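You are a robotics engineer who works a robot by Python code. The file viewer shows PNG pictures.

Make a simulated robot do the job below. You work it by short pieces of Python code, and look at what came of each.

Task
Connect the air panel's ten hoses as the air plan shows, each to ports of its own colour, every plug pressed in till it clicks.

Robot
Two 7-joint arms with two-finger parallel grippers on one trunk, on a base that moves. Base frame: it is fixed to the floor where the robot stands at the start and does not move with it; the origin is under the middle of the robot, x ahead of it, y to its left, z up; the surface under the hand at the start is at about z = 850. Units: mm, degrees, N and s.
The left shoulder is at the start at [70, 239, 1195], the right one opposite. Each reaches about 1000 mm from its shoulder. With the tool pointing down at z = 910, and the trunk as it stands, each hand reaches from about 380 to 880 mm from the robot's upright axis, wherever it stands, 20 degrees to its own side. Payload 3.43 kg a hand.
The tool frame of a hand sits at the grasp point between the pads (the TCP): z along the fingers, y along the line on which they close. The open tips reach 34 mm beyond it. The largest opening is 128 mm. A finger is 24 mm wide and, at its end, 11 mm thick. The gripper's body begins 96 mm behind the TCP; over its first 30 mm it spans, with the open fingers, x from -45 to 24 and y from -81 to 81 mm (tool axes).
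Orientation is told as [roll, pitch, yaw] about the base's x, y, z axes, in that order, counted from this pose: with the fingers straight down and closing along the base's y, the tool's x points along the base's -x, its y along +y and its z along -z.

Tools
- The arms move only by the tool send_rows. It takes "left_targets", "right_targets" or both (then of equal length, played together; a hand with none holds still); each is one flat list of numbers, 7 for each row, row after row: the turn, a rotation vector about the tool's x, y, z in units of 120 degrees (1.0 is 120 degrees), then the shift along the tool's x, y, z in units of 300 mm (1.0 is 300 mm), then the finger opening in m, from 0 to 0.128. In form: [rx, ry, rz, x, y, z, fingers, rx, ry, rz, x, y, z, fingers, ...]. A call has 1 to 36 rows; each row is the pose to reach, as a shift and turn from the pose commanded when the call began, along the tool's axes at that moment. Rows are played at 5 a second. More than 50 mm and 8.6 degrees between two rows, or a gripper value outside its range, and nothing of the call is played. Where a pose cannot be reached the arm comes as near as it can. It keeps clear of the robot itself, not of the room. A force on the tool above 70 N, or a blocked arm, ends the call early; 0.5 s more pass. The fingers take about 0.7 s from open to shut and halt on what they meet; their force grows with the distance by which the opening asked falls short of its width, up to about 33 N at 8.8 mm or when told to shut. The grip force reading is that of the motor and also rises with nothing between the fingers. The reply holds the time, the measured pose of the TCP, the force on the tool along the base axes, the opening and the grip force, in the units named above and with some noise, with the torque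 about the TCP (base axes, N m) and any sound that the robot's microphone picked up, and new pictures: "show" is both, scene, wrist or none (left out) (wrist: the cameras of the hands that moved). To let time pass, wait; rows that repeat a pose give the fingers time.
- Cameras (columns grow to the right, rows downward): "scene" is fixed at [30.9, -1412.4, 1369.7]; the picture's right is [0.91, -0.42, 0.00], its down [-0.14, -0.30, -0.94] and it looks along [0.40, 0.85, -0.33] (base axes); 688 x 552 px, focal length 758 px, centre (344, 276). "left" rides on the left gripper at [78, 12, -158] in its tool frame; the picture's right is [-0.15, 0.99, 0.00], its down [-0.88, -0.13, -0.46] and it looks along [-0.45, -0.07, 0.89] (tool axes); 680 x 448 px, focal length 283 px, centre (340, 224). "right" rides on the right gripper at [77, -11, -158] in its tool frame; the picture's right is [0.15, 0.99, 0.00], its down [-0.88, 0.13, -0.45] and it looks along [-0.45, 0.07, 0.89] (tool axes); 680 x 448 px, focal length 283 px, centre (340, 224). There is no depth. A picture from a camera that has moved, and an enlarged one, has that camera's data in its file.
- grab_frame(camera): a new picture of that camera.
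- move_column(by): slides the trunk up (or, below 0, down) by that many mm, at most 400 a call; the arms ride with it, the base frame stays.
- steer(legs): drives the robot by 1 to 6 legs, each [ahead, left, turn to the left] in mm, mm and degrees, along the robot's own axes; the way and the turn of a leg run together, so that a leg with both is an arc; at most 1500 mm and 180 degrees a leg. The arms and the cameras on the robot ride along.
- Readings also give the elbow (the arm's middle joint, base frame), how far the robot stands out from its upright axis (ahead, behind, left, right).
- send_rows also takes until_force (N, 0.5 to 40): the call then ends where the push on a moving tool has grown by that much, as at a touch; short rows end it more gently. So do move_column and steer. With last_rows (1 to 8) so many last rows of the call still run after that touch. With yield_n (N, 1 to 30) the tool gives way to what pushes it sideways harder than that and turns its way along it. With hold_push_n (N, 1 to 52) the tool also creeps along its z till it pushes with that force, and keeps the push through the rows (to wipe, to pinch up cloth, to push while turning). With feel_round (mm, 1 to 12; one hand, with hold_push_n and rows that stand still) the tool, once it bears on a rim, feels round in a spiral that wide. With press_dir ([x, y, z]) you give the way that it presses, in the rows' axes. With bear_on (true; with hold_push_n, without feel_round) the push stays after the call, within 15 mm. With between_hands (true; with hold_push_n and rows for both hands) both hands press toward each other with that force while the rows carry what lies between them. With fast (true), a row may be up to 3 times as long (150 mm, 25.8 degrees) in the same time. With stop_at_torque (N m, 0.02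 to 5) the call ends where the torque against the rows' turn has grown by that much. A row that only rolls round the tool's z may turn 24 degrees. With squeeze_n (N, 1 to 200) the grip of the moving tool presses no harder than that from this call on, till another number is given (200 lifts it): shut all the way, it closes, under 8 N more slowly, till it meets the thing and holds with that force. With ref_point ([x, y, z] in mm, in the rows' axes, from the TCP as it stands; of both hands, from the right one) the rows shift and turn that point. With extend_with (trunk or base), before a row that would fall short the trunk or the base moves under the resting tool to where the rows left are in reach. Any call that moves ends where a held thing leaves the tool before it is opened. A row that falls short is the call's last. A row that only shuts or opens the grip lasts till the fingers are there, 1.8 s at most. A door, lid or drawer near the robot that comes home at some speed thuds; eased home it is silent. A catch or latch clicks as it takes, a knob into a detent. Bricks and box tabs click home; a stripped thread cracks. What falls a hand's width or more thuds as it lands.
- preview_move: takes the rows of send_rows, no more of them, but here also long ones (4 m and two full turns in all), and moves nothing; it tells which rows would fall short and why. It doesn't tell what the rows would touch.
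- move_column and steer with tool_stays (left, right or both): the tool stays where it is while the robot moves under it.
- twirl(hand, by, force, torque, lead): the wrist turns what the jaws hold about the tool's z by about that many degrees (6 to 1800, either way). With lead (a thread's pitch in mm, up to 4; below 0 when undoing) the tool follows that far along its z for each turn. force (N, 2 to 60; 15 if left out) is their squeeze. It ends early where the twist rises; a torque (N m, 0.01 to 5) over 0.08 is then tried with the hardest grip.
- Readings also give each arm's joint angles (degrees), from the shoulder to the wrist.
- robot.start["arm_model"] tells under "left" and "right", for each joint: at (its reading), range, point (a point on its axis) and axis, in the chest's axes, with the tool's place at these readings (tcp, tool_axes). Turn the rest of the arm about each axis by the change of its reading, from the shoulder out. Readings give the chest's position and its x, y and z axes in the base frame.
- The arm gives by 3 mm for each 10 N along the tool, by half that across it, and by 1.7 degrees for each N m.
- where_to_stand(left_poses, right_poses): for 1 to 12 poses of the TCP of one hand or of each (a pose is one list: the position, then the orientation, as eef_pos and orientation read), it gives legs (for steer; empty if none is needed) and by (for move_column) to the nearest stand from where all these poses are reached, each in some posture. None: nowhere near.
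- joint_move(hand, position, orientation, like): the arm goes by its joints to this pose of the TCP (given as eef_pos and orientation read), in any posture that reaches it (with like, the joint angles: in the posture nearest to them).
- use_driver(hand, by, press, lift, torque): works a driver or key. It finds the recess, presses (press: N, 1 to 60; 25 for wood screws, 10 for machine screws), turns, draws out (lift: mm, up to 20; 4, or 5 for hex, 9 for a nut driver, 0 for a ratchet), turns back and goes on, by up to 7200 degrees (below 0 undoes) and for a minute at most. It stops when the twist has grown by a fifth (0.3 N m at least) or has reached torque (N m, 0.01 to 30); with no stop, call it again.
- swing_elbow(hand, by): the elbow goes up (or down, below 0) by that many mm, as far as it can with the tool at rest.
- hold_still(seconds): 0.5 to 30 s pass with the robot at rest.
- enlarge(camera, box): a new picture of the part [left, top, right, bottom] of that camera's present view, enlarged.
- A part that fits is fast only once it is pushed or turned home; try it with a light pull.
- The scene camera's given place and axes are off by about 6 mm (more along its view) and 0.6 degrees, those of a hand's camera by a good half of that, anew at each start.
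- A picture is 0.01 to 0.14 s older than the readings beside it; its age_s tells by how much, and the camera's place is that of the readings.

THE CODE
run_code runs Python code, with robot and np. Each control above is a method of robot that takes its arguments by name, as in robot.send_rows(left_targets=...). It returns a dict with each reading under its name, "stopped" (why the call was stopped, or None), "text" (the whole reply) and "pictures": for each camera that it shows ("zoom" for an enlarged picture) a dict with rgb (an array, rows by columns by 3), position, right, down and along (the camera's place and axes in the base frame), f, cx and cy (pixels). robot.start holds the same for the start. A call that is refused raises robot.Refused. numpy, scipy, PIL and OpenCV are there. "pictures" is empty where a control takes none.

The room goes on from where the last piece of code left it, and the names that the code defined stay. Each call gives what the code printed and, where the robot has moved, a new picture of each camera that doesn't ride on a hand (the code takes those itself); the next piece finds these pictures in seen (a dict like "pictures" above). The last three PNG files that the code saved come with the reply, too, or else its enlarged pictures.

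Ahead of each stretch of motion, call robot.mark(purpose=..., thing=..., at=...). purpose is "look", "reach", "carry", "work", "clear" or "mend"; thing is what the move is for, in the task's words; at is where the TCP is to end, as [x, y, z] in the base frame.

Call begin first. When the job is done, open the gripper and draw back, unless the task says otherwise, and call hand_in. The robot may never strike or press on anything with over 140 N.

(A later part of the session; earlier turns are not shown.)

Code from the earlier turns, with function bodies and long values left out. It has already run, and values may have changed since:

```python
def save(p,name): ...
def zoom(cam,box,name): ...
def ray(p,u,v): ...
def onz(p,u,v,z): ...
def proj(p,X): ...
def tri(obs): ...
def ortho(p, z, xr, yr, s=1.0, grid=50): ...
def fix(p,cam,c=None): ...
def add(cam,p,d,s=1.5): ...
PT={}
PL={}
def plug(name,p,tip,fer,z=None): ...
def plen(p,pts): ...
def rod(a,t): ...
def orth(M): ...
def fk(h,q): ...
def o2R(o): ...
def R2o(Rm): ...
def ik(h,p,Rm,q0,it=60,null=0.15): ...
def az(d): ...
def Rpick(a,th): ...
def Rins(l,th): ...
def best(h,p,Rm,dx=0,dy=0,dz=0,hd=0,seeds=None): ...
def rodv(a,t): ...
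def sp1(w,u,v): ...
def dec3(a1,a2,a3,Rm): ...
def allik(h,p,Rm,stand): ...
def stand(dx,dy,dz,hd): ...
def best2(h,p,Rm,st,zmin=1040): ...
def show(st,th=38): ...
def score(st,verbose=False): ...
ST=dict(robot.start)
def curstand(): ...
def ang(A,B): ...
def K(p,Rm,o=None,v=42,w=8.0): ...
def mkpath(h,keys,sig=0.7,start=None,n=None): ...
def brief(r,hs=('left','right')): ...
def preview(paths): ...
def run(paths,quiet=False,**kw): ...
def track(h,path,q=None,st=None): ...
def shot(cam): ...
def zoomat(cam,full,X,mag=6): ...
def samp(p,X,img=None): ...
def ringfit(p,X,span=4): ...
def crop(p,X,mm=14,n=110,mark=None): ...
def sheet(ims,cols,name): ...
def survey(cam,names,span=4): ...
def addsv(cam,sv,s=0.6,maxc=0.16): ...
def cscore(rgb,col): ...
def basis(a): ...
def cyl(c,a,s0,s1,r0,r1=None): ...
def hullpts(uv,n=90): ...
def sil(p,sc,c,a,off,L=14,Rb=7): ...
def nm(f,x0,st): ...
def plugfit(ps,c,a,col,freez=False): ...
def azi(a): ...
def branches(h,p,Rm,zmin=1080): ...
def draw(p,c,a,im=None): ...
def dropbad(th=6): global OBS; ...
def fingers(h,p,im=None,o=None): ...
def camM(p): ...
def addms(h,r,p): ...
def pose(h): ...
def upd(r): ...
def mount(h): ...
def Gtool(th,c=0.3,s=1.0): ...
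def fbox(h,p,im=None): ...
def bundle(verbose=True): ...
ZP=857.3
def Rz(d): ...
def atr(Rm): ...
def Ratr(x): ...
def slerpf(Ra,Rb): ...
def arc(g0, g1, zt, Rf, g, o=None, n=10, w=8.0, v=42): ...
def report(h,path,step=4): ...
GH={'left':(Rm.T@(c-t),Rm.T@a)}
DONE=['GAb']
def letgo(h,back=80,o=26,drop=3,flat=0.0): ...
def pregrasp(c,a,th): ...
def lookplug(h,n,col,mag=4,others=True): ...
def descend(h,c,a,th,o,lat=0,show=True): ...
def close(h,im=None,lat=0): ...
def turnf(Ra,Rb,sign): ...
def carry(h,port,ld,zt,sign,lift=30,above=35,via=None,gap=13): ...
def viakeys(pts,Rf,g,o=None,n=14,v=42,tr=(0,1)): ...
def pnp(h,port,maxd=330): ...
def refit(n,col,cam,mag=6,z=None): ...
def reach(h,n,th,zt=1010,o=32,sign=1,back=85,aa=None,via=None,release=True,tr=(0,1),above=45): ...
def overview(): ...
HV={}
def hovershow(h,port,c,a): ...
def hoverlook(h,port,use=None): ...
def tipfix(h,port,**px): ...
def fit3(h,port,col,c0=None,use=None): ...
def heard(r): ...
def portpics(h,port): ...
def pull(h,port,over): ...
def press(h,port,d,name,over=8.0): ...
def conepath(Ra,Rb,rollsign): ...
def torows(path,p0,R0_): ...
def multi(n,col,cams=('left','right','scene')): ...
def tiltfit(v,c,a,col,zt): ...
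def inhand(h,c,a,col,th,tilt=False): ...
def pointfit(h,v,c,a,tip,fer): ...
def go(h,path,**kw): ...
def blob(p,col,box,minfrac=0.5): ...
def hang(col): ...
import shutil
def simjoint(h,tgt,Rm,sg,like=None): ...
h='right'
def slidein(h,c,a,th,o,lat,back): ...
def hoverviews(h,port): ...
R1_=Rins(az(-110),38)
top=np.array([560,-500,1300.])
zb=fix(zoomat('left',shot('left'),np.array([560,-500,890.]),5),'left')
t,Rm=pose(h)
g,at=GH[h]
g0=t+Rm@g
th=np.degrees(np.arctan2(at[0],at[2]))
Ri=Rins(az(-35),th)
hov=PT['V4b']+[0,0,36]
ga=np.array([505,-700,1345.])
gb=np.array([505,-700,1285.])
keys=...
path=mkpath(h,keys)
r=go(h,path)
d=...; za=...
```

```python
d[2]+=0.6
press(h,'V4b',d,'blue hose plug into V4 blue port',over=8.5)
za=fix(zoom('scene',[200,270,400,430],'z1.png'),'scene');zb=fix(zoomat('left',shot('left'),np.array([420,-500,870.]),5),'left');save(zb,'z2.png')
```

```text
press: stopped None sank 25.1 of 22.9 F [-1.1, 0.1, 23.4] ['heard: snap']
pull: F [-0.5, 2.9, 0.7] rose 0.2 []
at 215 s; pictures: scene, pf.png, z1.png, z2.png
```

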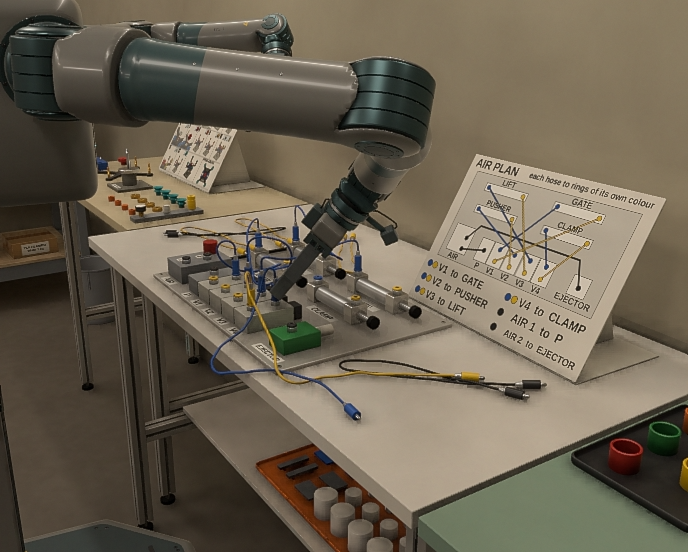

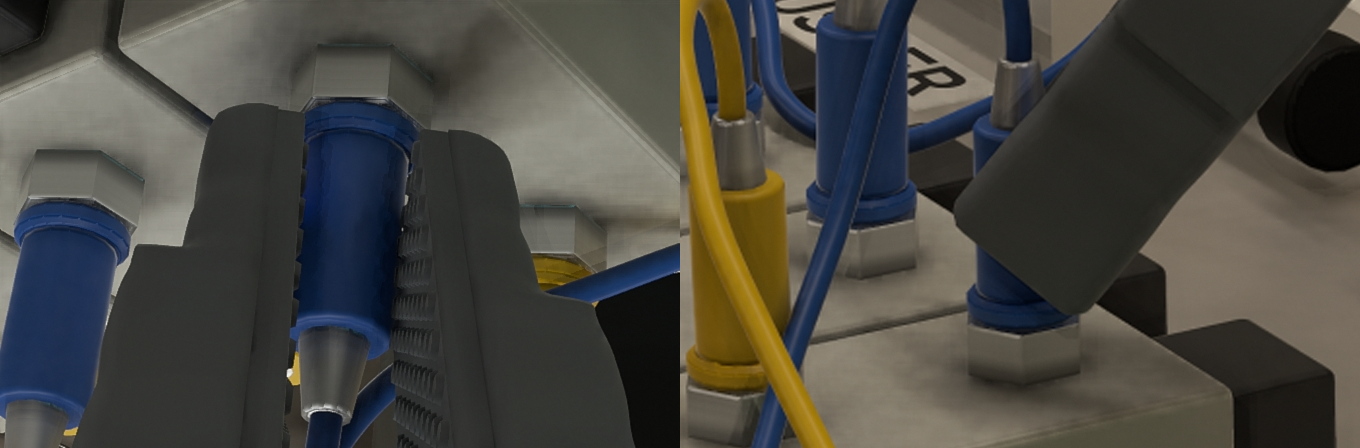

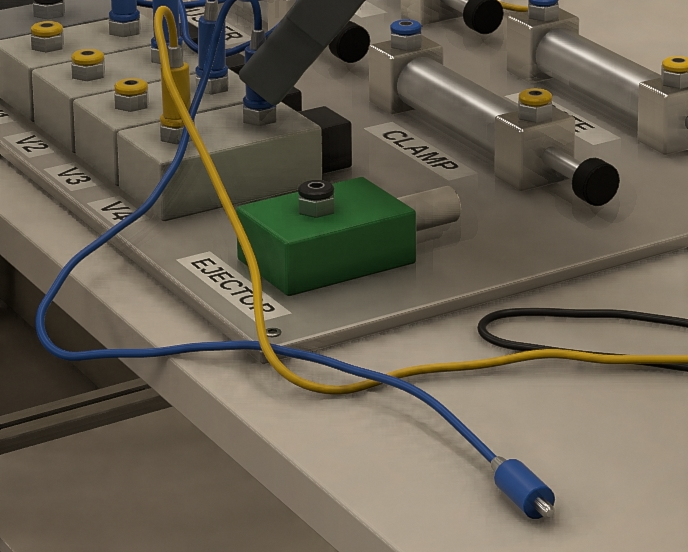

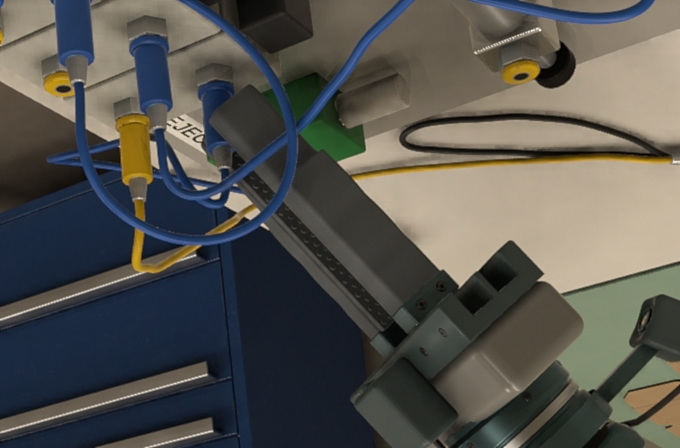

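```python
def pull(h,port,over=None):
    t1,Rm=pose(h);up=max(0,ST[h+'_force'][2])/2.45+2.6
    r=run({h:[(t1+[0,0,z],Rm,0) for z in ((up*.4,up*.8,up,up) if up>5 else (up,up))]},quiet=True);print('pull: F',r[h+'_force'],'rose',round(pose(h)[0][2]-t1[2],1),heard(r))
    if port not in DONE: DONE.append(port)
pull(h,'V4b')
c,a=plug('B4b',za,(548,511),(494,458));v=fix(zoomat('scene',shot('scene'),c,10),'scene');c,a,s=plugfit([v],c,a,'B');print(c,azi(a),s);PL['B4b']=(c,a)
for TH in (36,40,44):
    path,pg=reach(h,'B4b',TH,zt=1020,o=34,sign=-1,back=90);print(TH,len(path),preview({h:path+[(pg+[0,0,-3],path[-1][1],20)]}),branches(h,pg,path[-1][1]))
```

```text
pull: F [-2.3, 5.6, -8.6] rose -0.0 []
B4b [ 429.39 -588.41  857.3 ] az -88.5 len 46.8
[ 429.23 -593.    857.3 ] -88.5 0.6370717883110046
36 22 every row is in reach -   ||    6 [  83   46 -137  127   53 -109    4]
40 21 every row is in reach -   ||    9 [  85   49 -137  128   52 -105    2]
44 21 every row is in reach  2 [  70   58 -114  129 -135  113  169]   ||    9 [  87   51 -137  129   51 -102    0]
at 216 s; pictures: scene, 843_zoom.png
```

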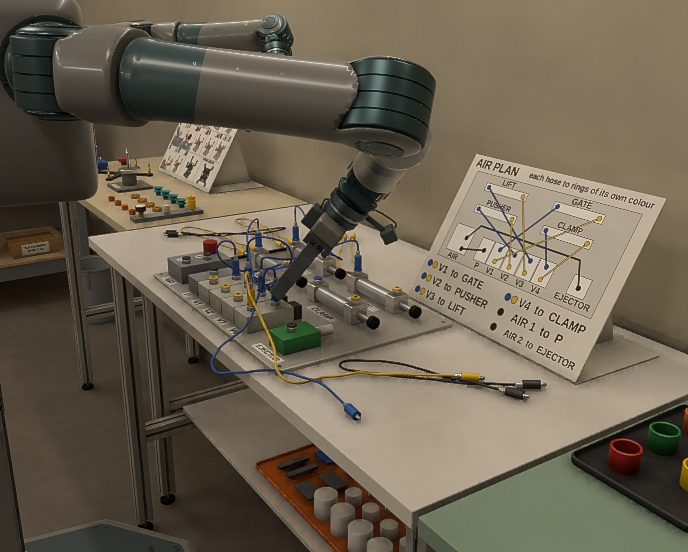

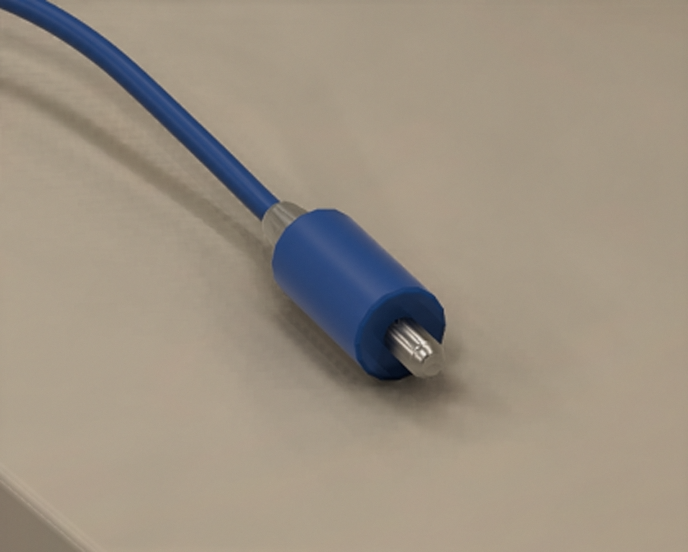

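```python
TH=40;path,pg=reach(h,'B4b',TH,zt=1020,o=34,sign=-1,back=90)
robot.mark(purpose='reach',thing='second plug of the V4 blue hose',at=pg.tolist())
r=go(h,path);c,a=lookplug(h,'B4b','B')
vs=[fix(zoomat(cam,shot(cam),c,m),cam) for cam,m in ((h,5),('scene',10))];c2,a2,s=plugfit(vs,c,a,'B',True);print(c2,a2,np.degrees(np.arcsin(a2[2])),s)
```

```text
t 220.3 stopped: None
  right [429.2, -563.4, 915.5] [0.4, 50.0, 91.9] F [-0.3, 0.6, -0.3] T [0.0, -0.03, 0.0] open 33.4 grip 0.1 q [93.3, 45.5, -142.9, 132.4, 57.8, -103.1, 5.7] elb [434.9, -641.7, 1288.4]
  | right joints allow a turn about the tool's z of: [170.0, -180.0]
B4b was [ 429.23 -593.    857.3 ] -88.5 now [ 430.21 -588.48  857.3 ] -87.7 score 0.7
[ 430.27 -589.67  855.44] [ 0.04 -1.    0.04] 2.0544071309943064 0.6444767117500305
at 220 s; pictures: scene, pf.png
```

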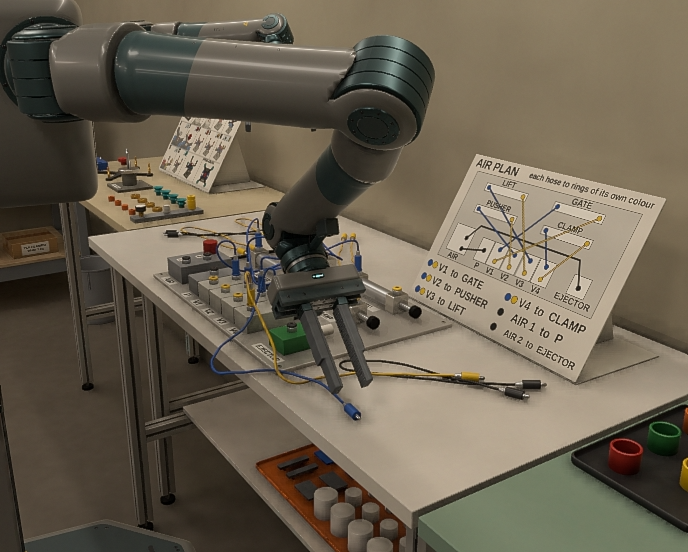

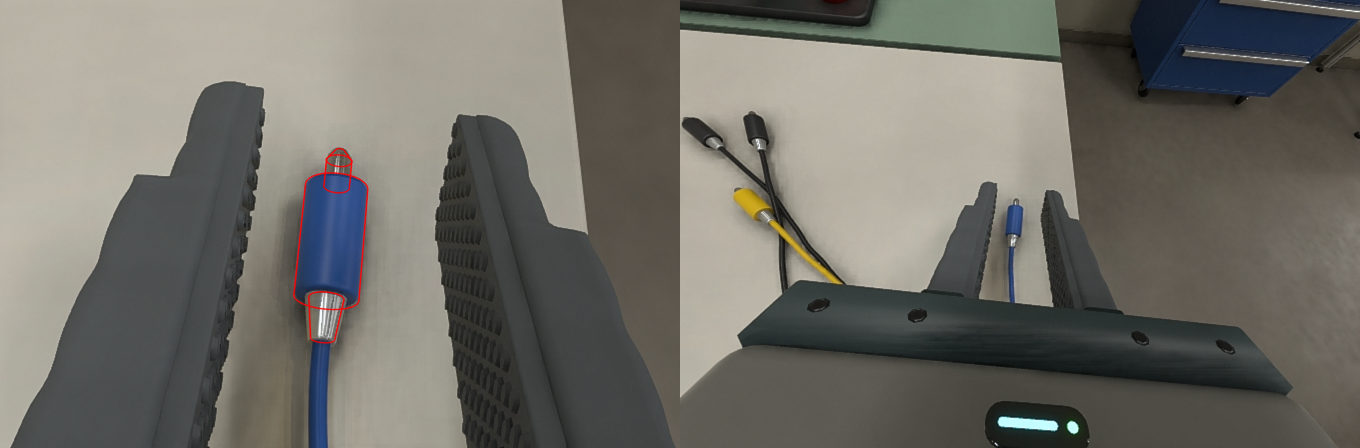

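```python
def take(h,c,a,col,th,o=23,lat=0):
    descend(h,c,a,th,o,lat=lat);im=inhand(h,c,a,col,th);g,at=GH[h];g[1]=0.35 if h=='right' else 0;close(h,im,lat=-lat);shutil.copy('pf.png','pg.png');return 11<ST[h+'_opening']<14
if take(h,c,a,'B',TH):
    path=carry(h,'CLb',-35,0,1,lift=35,via=[[500,-500,1000],[580,-360,1110],[585,-215,1130]],above=50)
    robot.mark(purpose='carry',thing='blue hose plug to CLAMP blue port',at=path[-1][0].tolist())
    r=go(h,path)
    if r: d=hoverlook(h,'CLb');zoom('scene',[190,210,470,434],'z1.png')
```

```text
down: stopped [ 1.41  1.13 -1.81] F [-0.1, -0.5, 0.5] C1 z 848.9
tilt fit 0.0 0.67 flat score 0.71
in tool [-5.18  0.64 31.62] [0.64 0.01 0.76]
closed 12.5 33.2 [0.0, 0.4, 1.7]
t 229.2 stopped: None
  right [574.8, -198.9, 961.5] [0.3, -39.9, 144.7] F [0.8, 0.5, -0.4] T [-0.01, -0.01, 0.0] open 12.4 grip 33.2 q [81.0, 31.5, -98.4, 88.6, 123.3, -77.9, -95.9] elb [493.5, -547.2, 1226.2]
  | right joints allow a turn about the tool's z of: [290.0, -80.0]
 ring right 0.033 [ 0.44 -0.87 -1.23] ok
 ring scene 0.695 [ 0.67 -0.24  0.12] BAD
 ring left 0.134 [-0.34 -1.1   1.8 ] BAD
 depth scene 2.5 score 0.14 -0.08
 depth left -0.5 score 0.26 -0.02
lambda -0.5 port - tip [ -0.74   1.19 -13.22] axis [-0. -0. -1.]
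at 229 s; pictures: scene, pg.png, pf.png, z1.png
```

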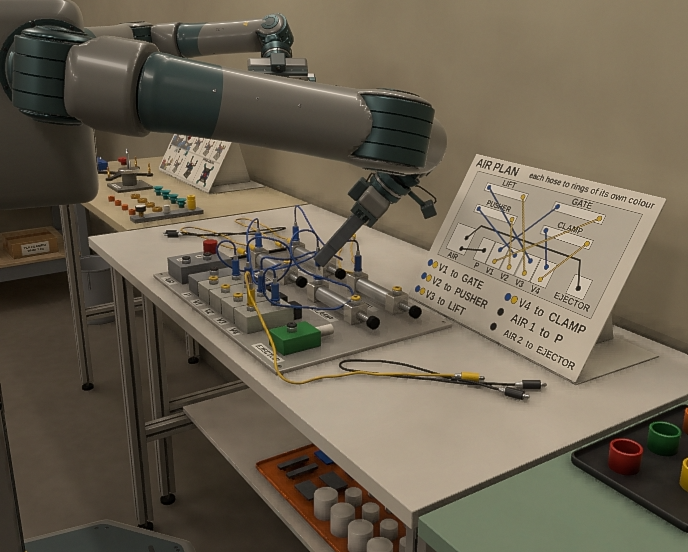

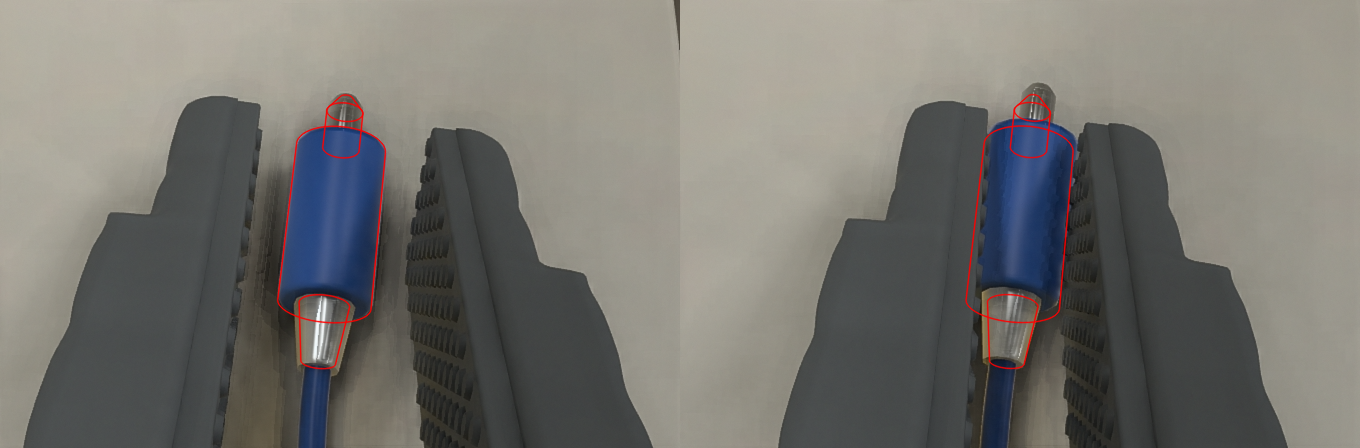

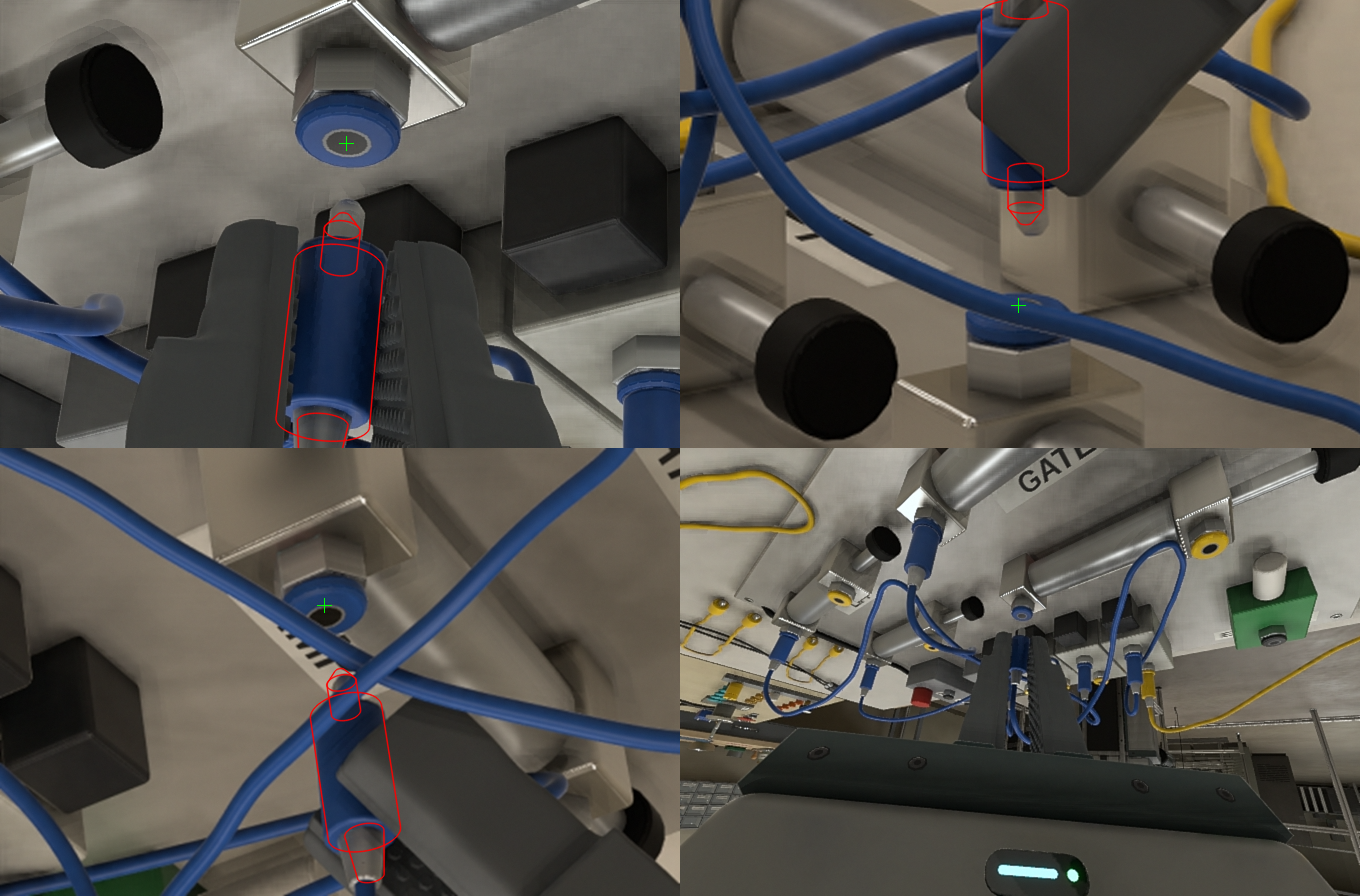

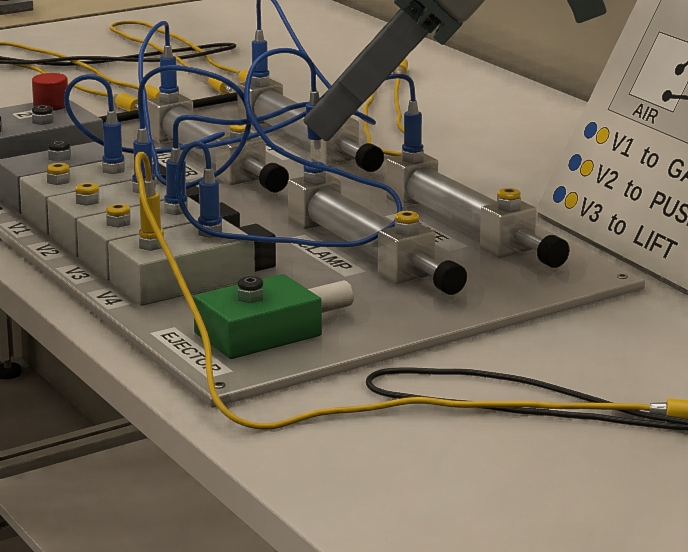

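```python
def tipfix(h,port,**px):
    X,e=tri([(HV[cam][0],*uv) for cam,uv in px.items()]);d=PT[port]-(X+[0,0,-3.2]);print('tip by hand',e,'port - tip',d);return d
d=tipfix(h,'CLb',right=(346,217),scene=(350,218))
press(h,'CLb',d,'blue hose plug into CLAMP blue port',over=8.5)
za=fix(zoom('scene',[430,345,560,425],'z1.png'),'scene')
```

```text
tip by hand [0.2, 0.2] port - tip [ -1.27   1.88 -11.79]
press: stopped None sank 21.0 of 21.3 F [-2.0, -2.1, 20.5] ['heard: snap']
pull: F [-2.4, 0.0, -5.1] rose 0.8 []
at 233 s; pictures: scene, pf.png, z1.png
```

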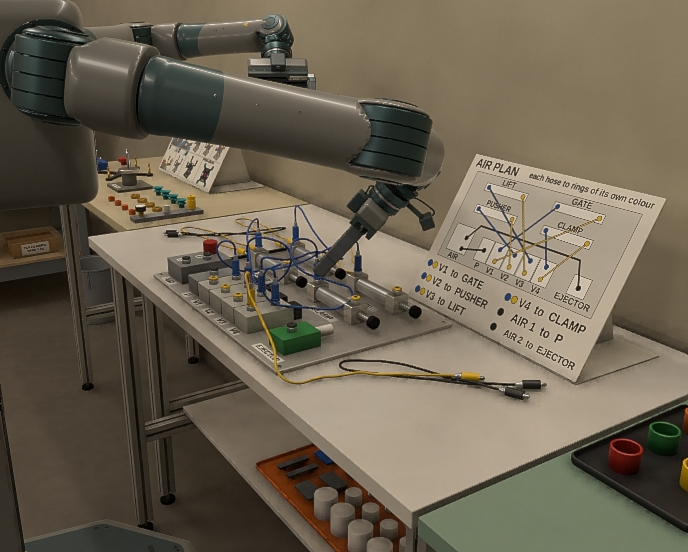

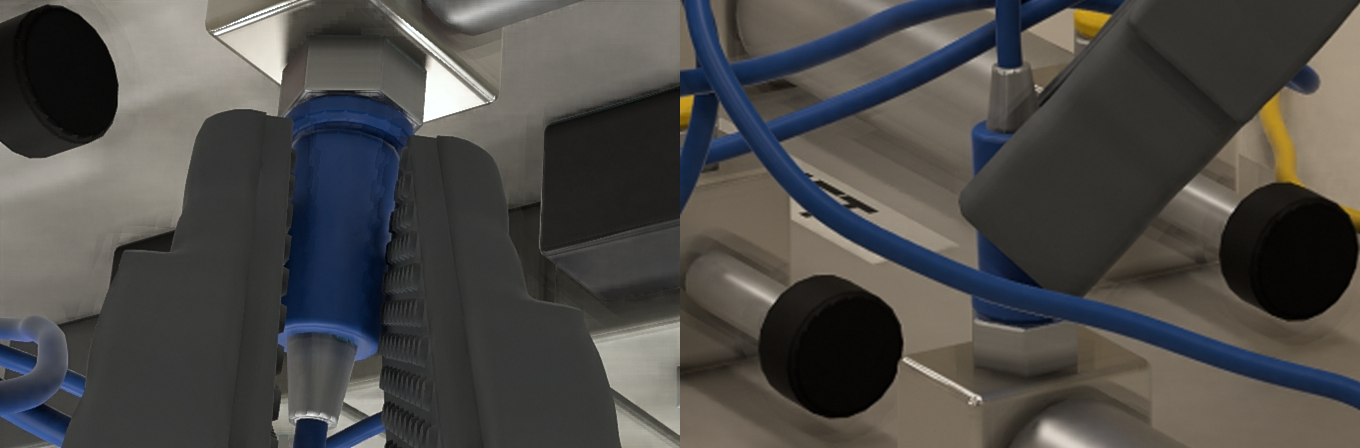

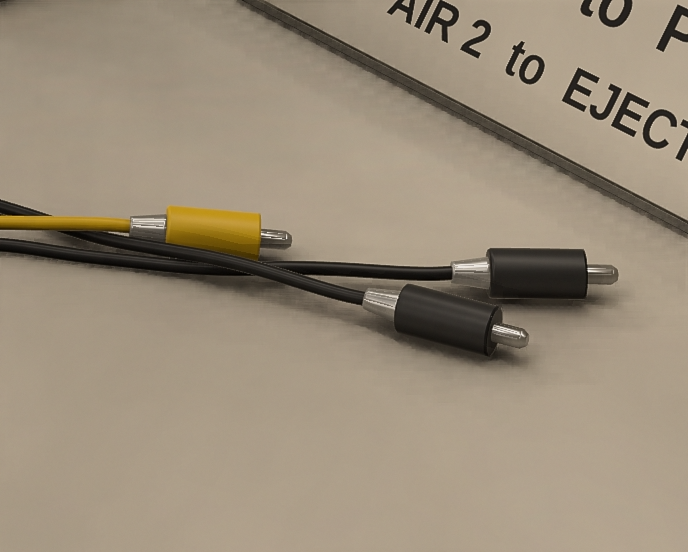

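```python
c,a=plug('Y4b',za,(292,240),(131,226),z=859);plug('K2a',za,(619,275),(452,271));plug('K2b',za,(529,339),(365,298))
PL['Y4b']=(np.r_[c[:2],ZP],a)
TH=40;path,pg=reach(h,'Y4b',TH,zt=1030,o=40,sign=-1,back=90);print(len(path),preview({h:path+[(pg+[0,0,-3],path[-1][1],20)]}))
robot.mark(purpose='reach',thing='second plug of the V4 yellow hose',at=pg.tolist())
r=go(h,path);c,a=lookplug(h,'Y4b','Y');shutil.copy('pf.png','pg.png')
vs,c2,a2=multi('Y4b','Y',cams=(h,'scene','left'))
```

```text
Y4b [ 631.07 -573.62  859.  ] az -35.4 len 44.6
K2a [ 700.95 -628.11  857.3 ] az -27.3 len 45.7
K2b [ 662.41 -639.23  857.3 ] az -55.1 len 45.4
20 every row is in reach
t 237.5 stopped: None
  right [603.6, -555.3, 912.4] [-0.3, 49.8, 144.0] F [1.0, -0.1, -0.9] T [0.0, 0.01, -0.03] open 39.4 grip 0.1 q [80.9, 62.0, -121.9, 125.5, 13.3, -84.1, -56.8] elb [338.3, -714.3, 1241.3]
  | right joints allow a turn about the tool's z of: [350.0, -130.0]
Y4b was [ 631.07 -573.62  857.3 ] -35.4 now [ 633.29 -569.71  857.3 ] -31.2 score 0.68
Y4b [ 634.07 -570.22  856.42] [ 0.85 -0.52 -0.05] -31.2 elev -2.7 0.59
at 238 s; pictures: scene, pg.png, pf.png
```

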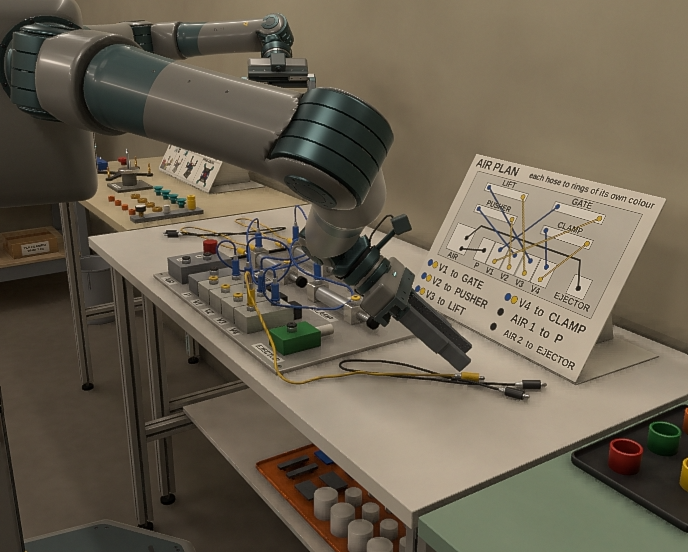

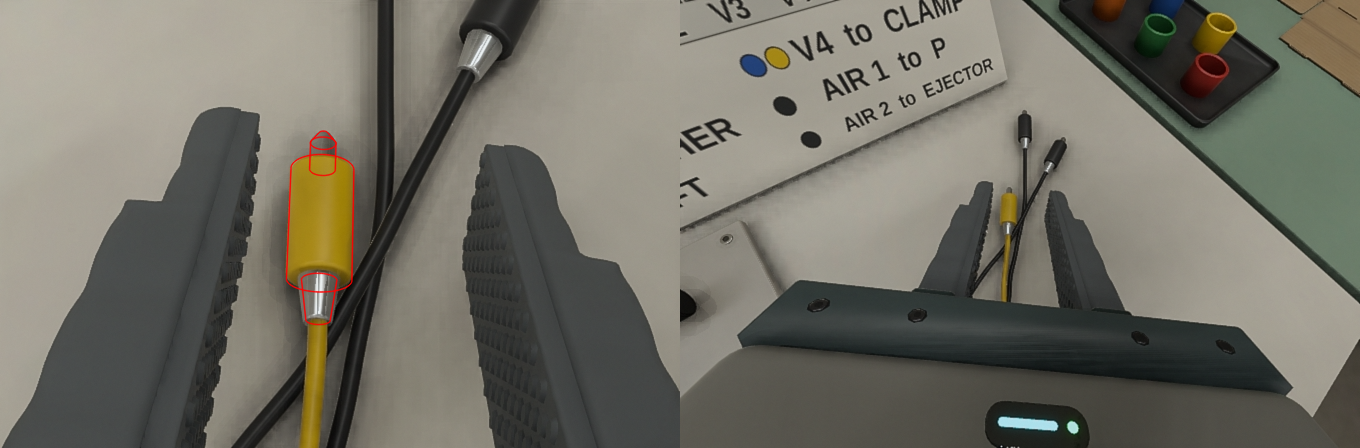

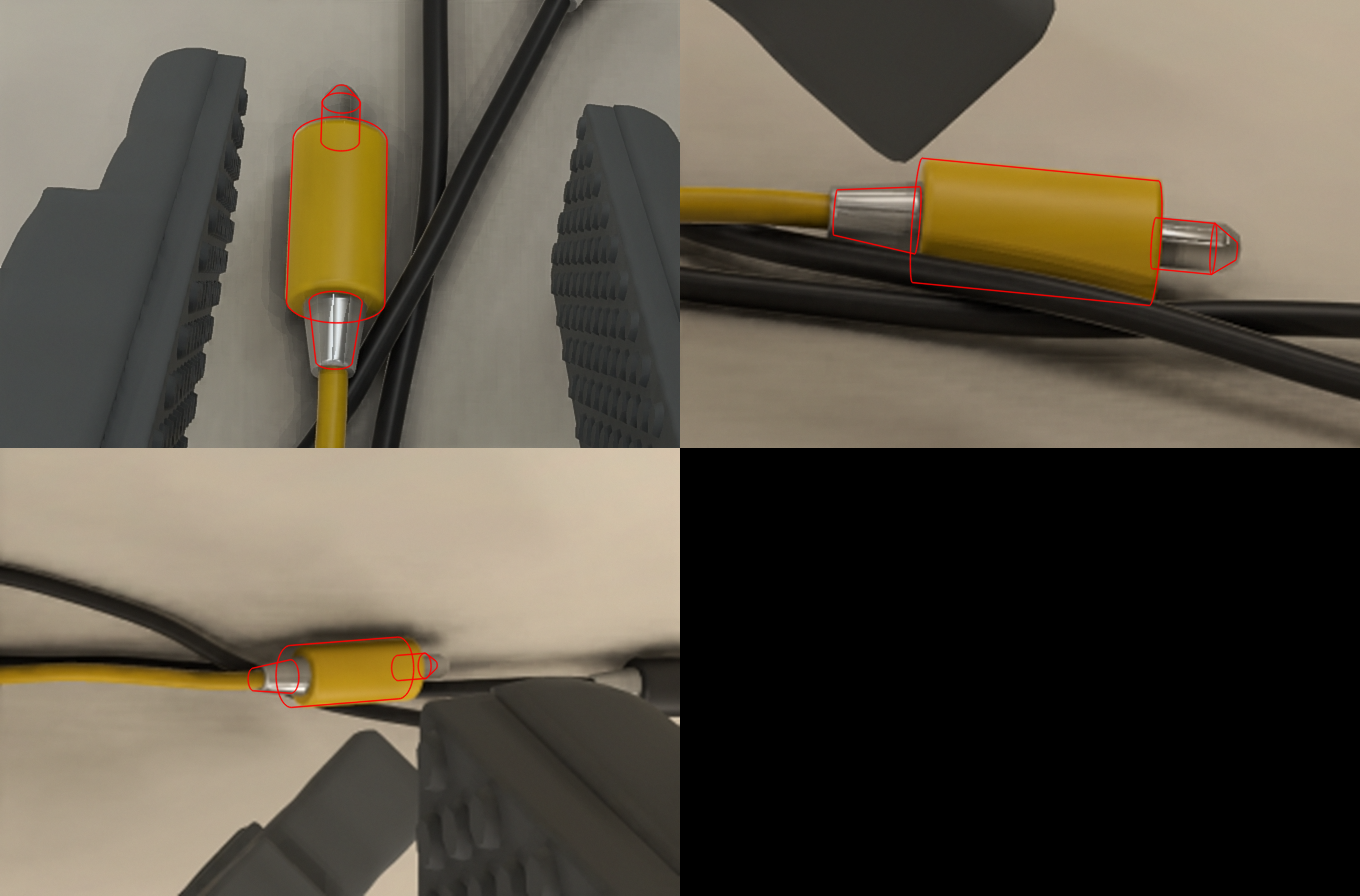

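```python
Rm=Rpick(a,TH);pg=c-Rm@Gtool(TH)+[0,0,-1.3];y=Rm[:,1];u=np.array([0,0,1.])
robot.mark(purpose='reach',thing='second plug of the V4 yellow hose',at=(pg-y*21).tolist())
path=mkpath(h,[K(pg-a*1-y*4+u*17,Rm,28,v=12),K(pg-a*1-y*5+u*9,Rm,28,v=7),K(pg-a*1-y*28+u*9,Rm,28,v=7),K(pg-a*1-y*22+u*10,Rm,28,v=6)],sig=0.35)
r=run({h:path});PL['Y4b']=(c-y*21,a);c,a=lookplug(h,'Y4b','Y',mag=5)
```

```text
t 239.7 stopped: None
  right [626.5, -541.0, 892.1] [-0.1, 50.2, 148.9] F [0.8, 1.0, 0.1] T [0.02, 0.03, -0.02] open 28.7 grip 0.1 q [79.0, 59.2, -121.8, 121.3, 10.6, -79.7, -58.2] elb [351.4, -706.3, 1230.0]
  | right joints allow a turn about the tool's z of: [350.0, -130.0]
Y4b was [ 644.15 -551.74  857.3 ] -31.2 now [ 641.24 -553.86  857.3 ] -22.4 score 0.71
at 240 s; pictures: scene, pf.png
```

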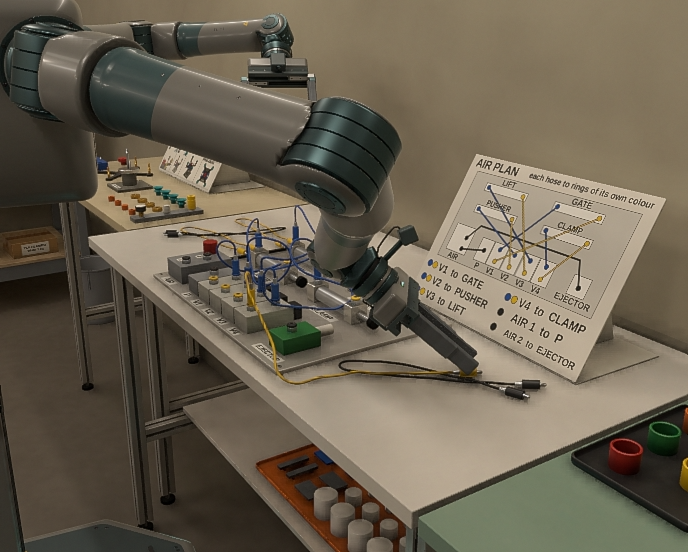

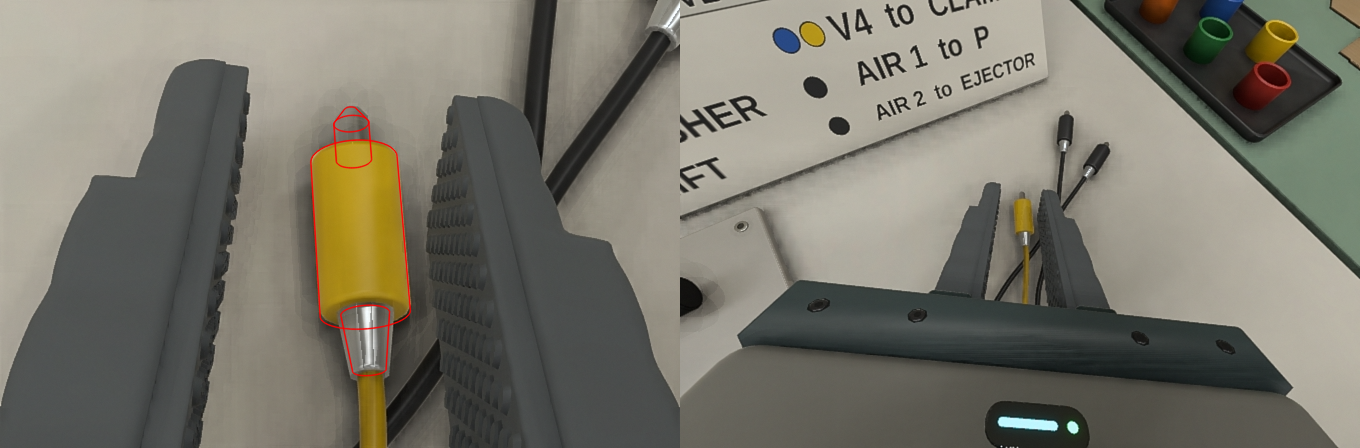

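```python
def descend(h,c,a,th,o,lat=0,show=True):
    Rm=Rpick(a,th);pg=c-Rm@Gtool(th)+Rm[:,1]*lat+[0,0,-1.0];t0=pose(h)[0];zt=t0[2]-pg[2]
    keys=[K(pg+[0,0,min(16,zt-2)],Rm,o,v=9,w=3),K(pg+[0,0,4],Rm,o,v=5)]
    path=mkpath(h,keys,sig=0.35)+[(pg+[0,0,z],Rm,o) for z in np.arange(2.5,-5.1,-1.25)]
    r=run({h:path},until_force=3,quiet=True);t,Rm=pose(h);print('down: stopped' if r['stopped'] else 'down: NO TOUCH',t-pg,'F',r[h+'_force'],'C1 z',round((t+Rm@[-12,0,34])[2],1))
    return r
descend(h,c+a*2,az(-25),TH,20,lat=-1.2);im=inhand(h,c,a,'Y',TH);GH[h][0][1]=0.35;close(h,im,lat=1.0);shutil.copy('pf.png','pg.png')
```

```text
down: stopped [-2.72 -0.31 -1.2 ] F [-0.6, -0.4, 1.0] C1 z 848.5
tilt fit -3.1 0.67 flat score 0.72
in tool [-6.85  2.39 29.65] [ 0.64 -0.04  0.76]
closed 12.4 33.1 [0.2, -0.5, -0.2]
at 243 s; pictures: scene, pf.png, pg.png
```

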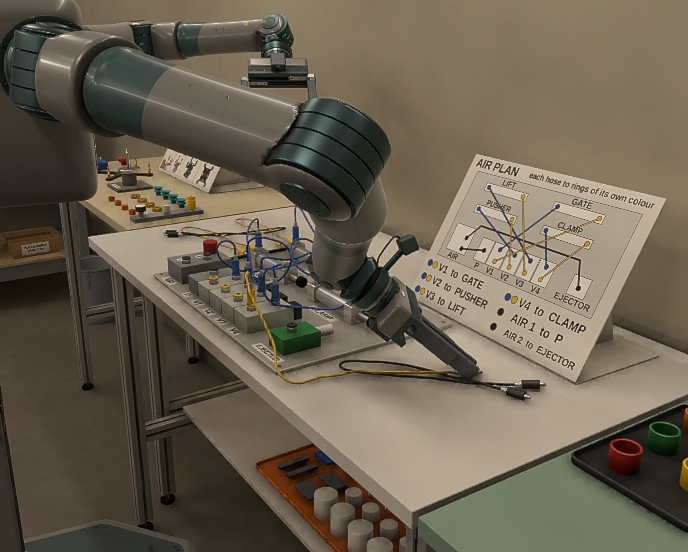

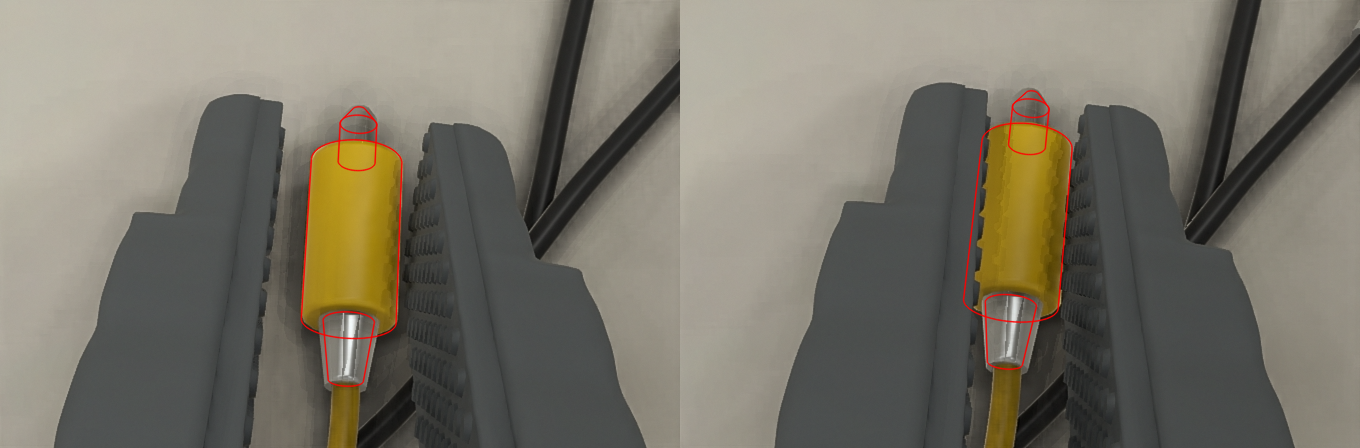

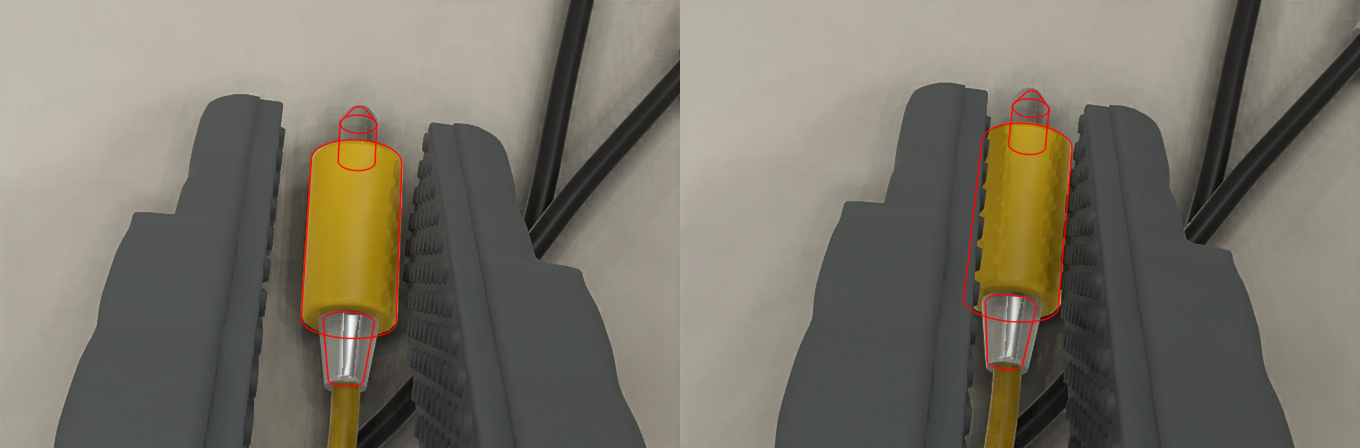

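```python
path=carry(h,'CLy',-45,1000,1,lift=40,above=30)
robot.mark(purpose='carry',thing='yellow hose plug to CLAMP yellow port',at=path[-1][0].tolist())
r=go(h,path)
if r: d=hoverlook(h,'CLy');zoom('scene',[190,210,470,434],'z1.png')
```

```text
t 247.2 stopped: None
  right [591.8, -325.0, 959.1] [-0.2, -40.0, 134.9] F [-0.4, 0.5, -1.4] T [0.01, 0.0, 0.0] open 12.3 grip 33.3 q [83.4, 44.9, -103.4, 87.9, 127.1, -76.4, -102.7] elb [442.0, -630.3, 1253.2]
  | right joints allow a turn about the tool's z of: [300.0, -70.0]
 ring right 0.008 [ 0.13 -0.7  -0.85] ok
 ring scene 0.018 [-0.02 -0.05 -0.15] ok
 ring left 0.011 [-0.01 -1.    1.96] ok
 depth scene 0.75 score 0.2 -0.08
 depth left 1.0 score 0.57 -0.01
lambda 1.0 port - tip [ -2.92  -1.44 -14.04] axis [ 0.  0. -1.]
at 247 s; pictures: scene, pf.png, z1.png
```

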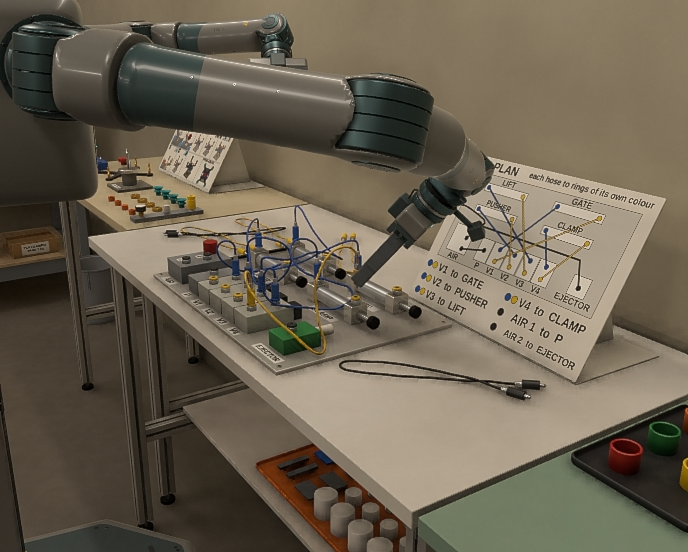

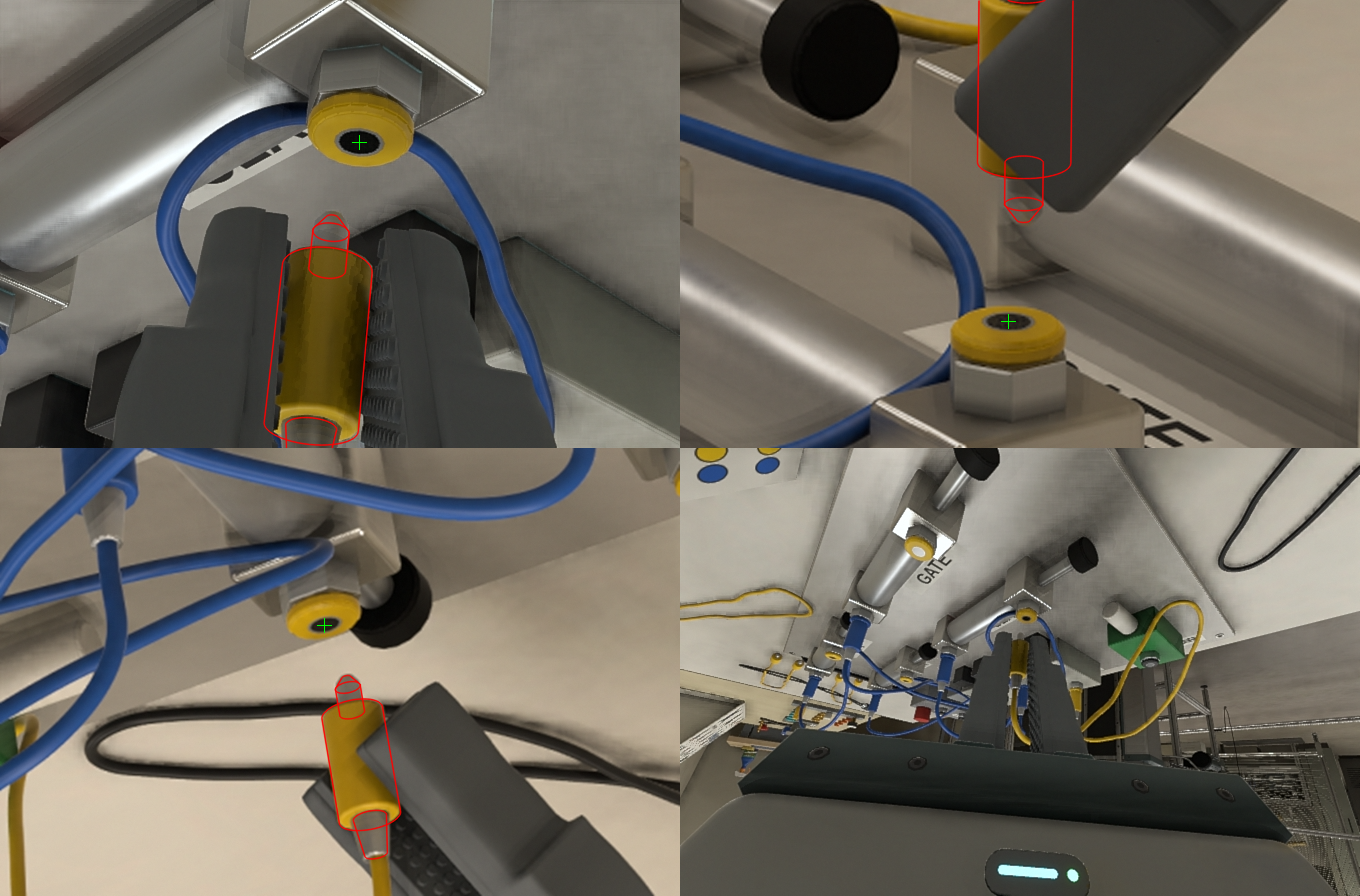

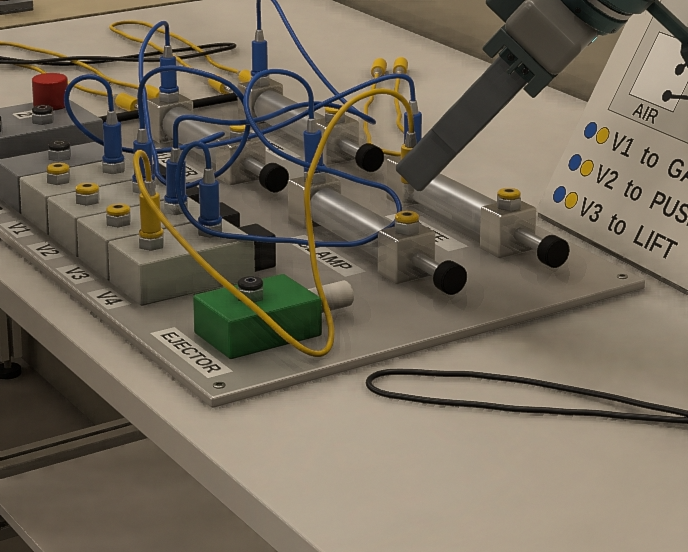

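```python
press(h,'CLy',d,'yellow hose plug into CLAMP yellow port',over=8.5)
zoom('left',[200,0,480,185],'z2.png');
```

```text
press: stopped None sank 23.8 of 23.5 F [-2.8, -0.8, 17.5] ['heard: snap']
pull: F [-0.5, 0.4, -2.8] rose 0.8 []
at 251 s; pictures: scene, pf.png, z2.png
```

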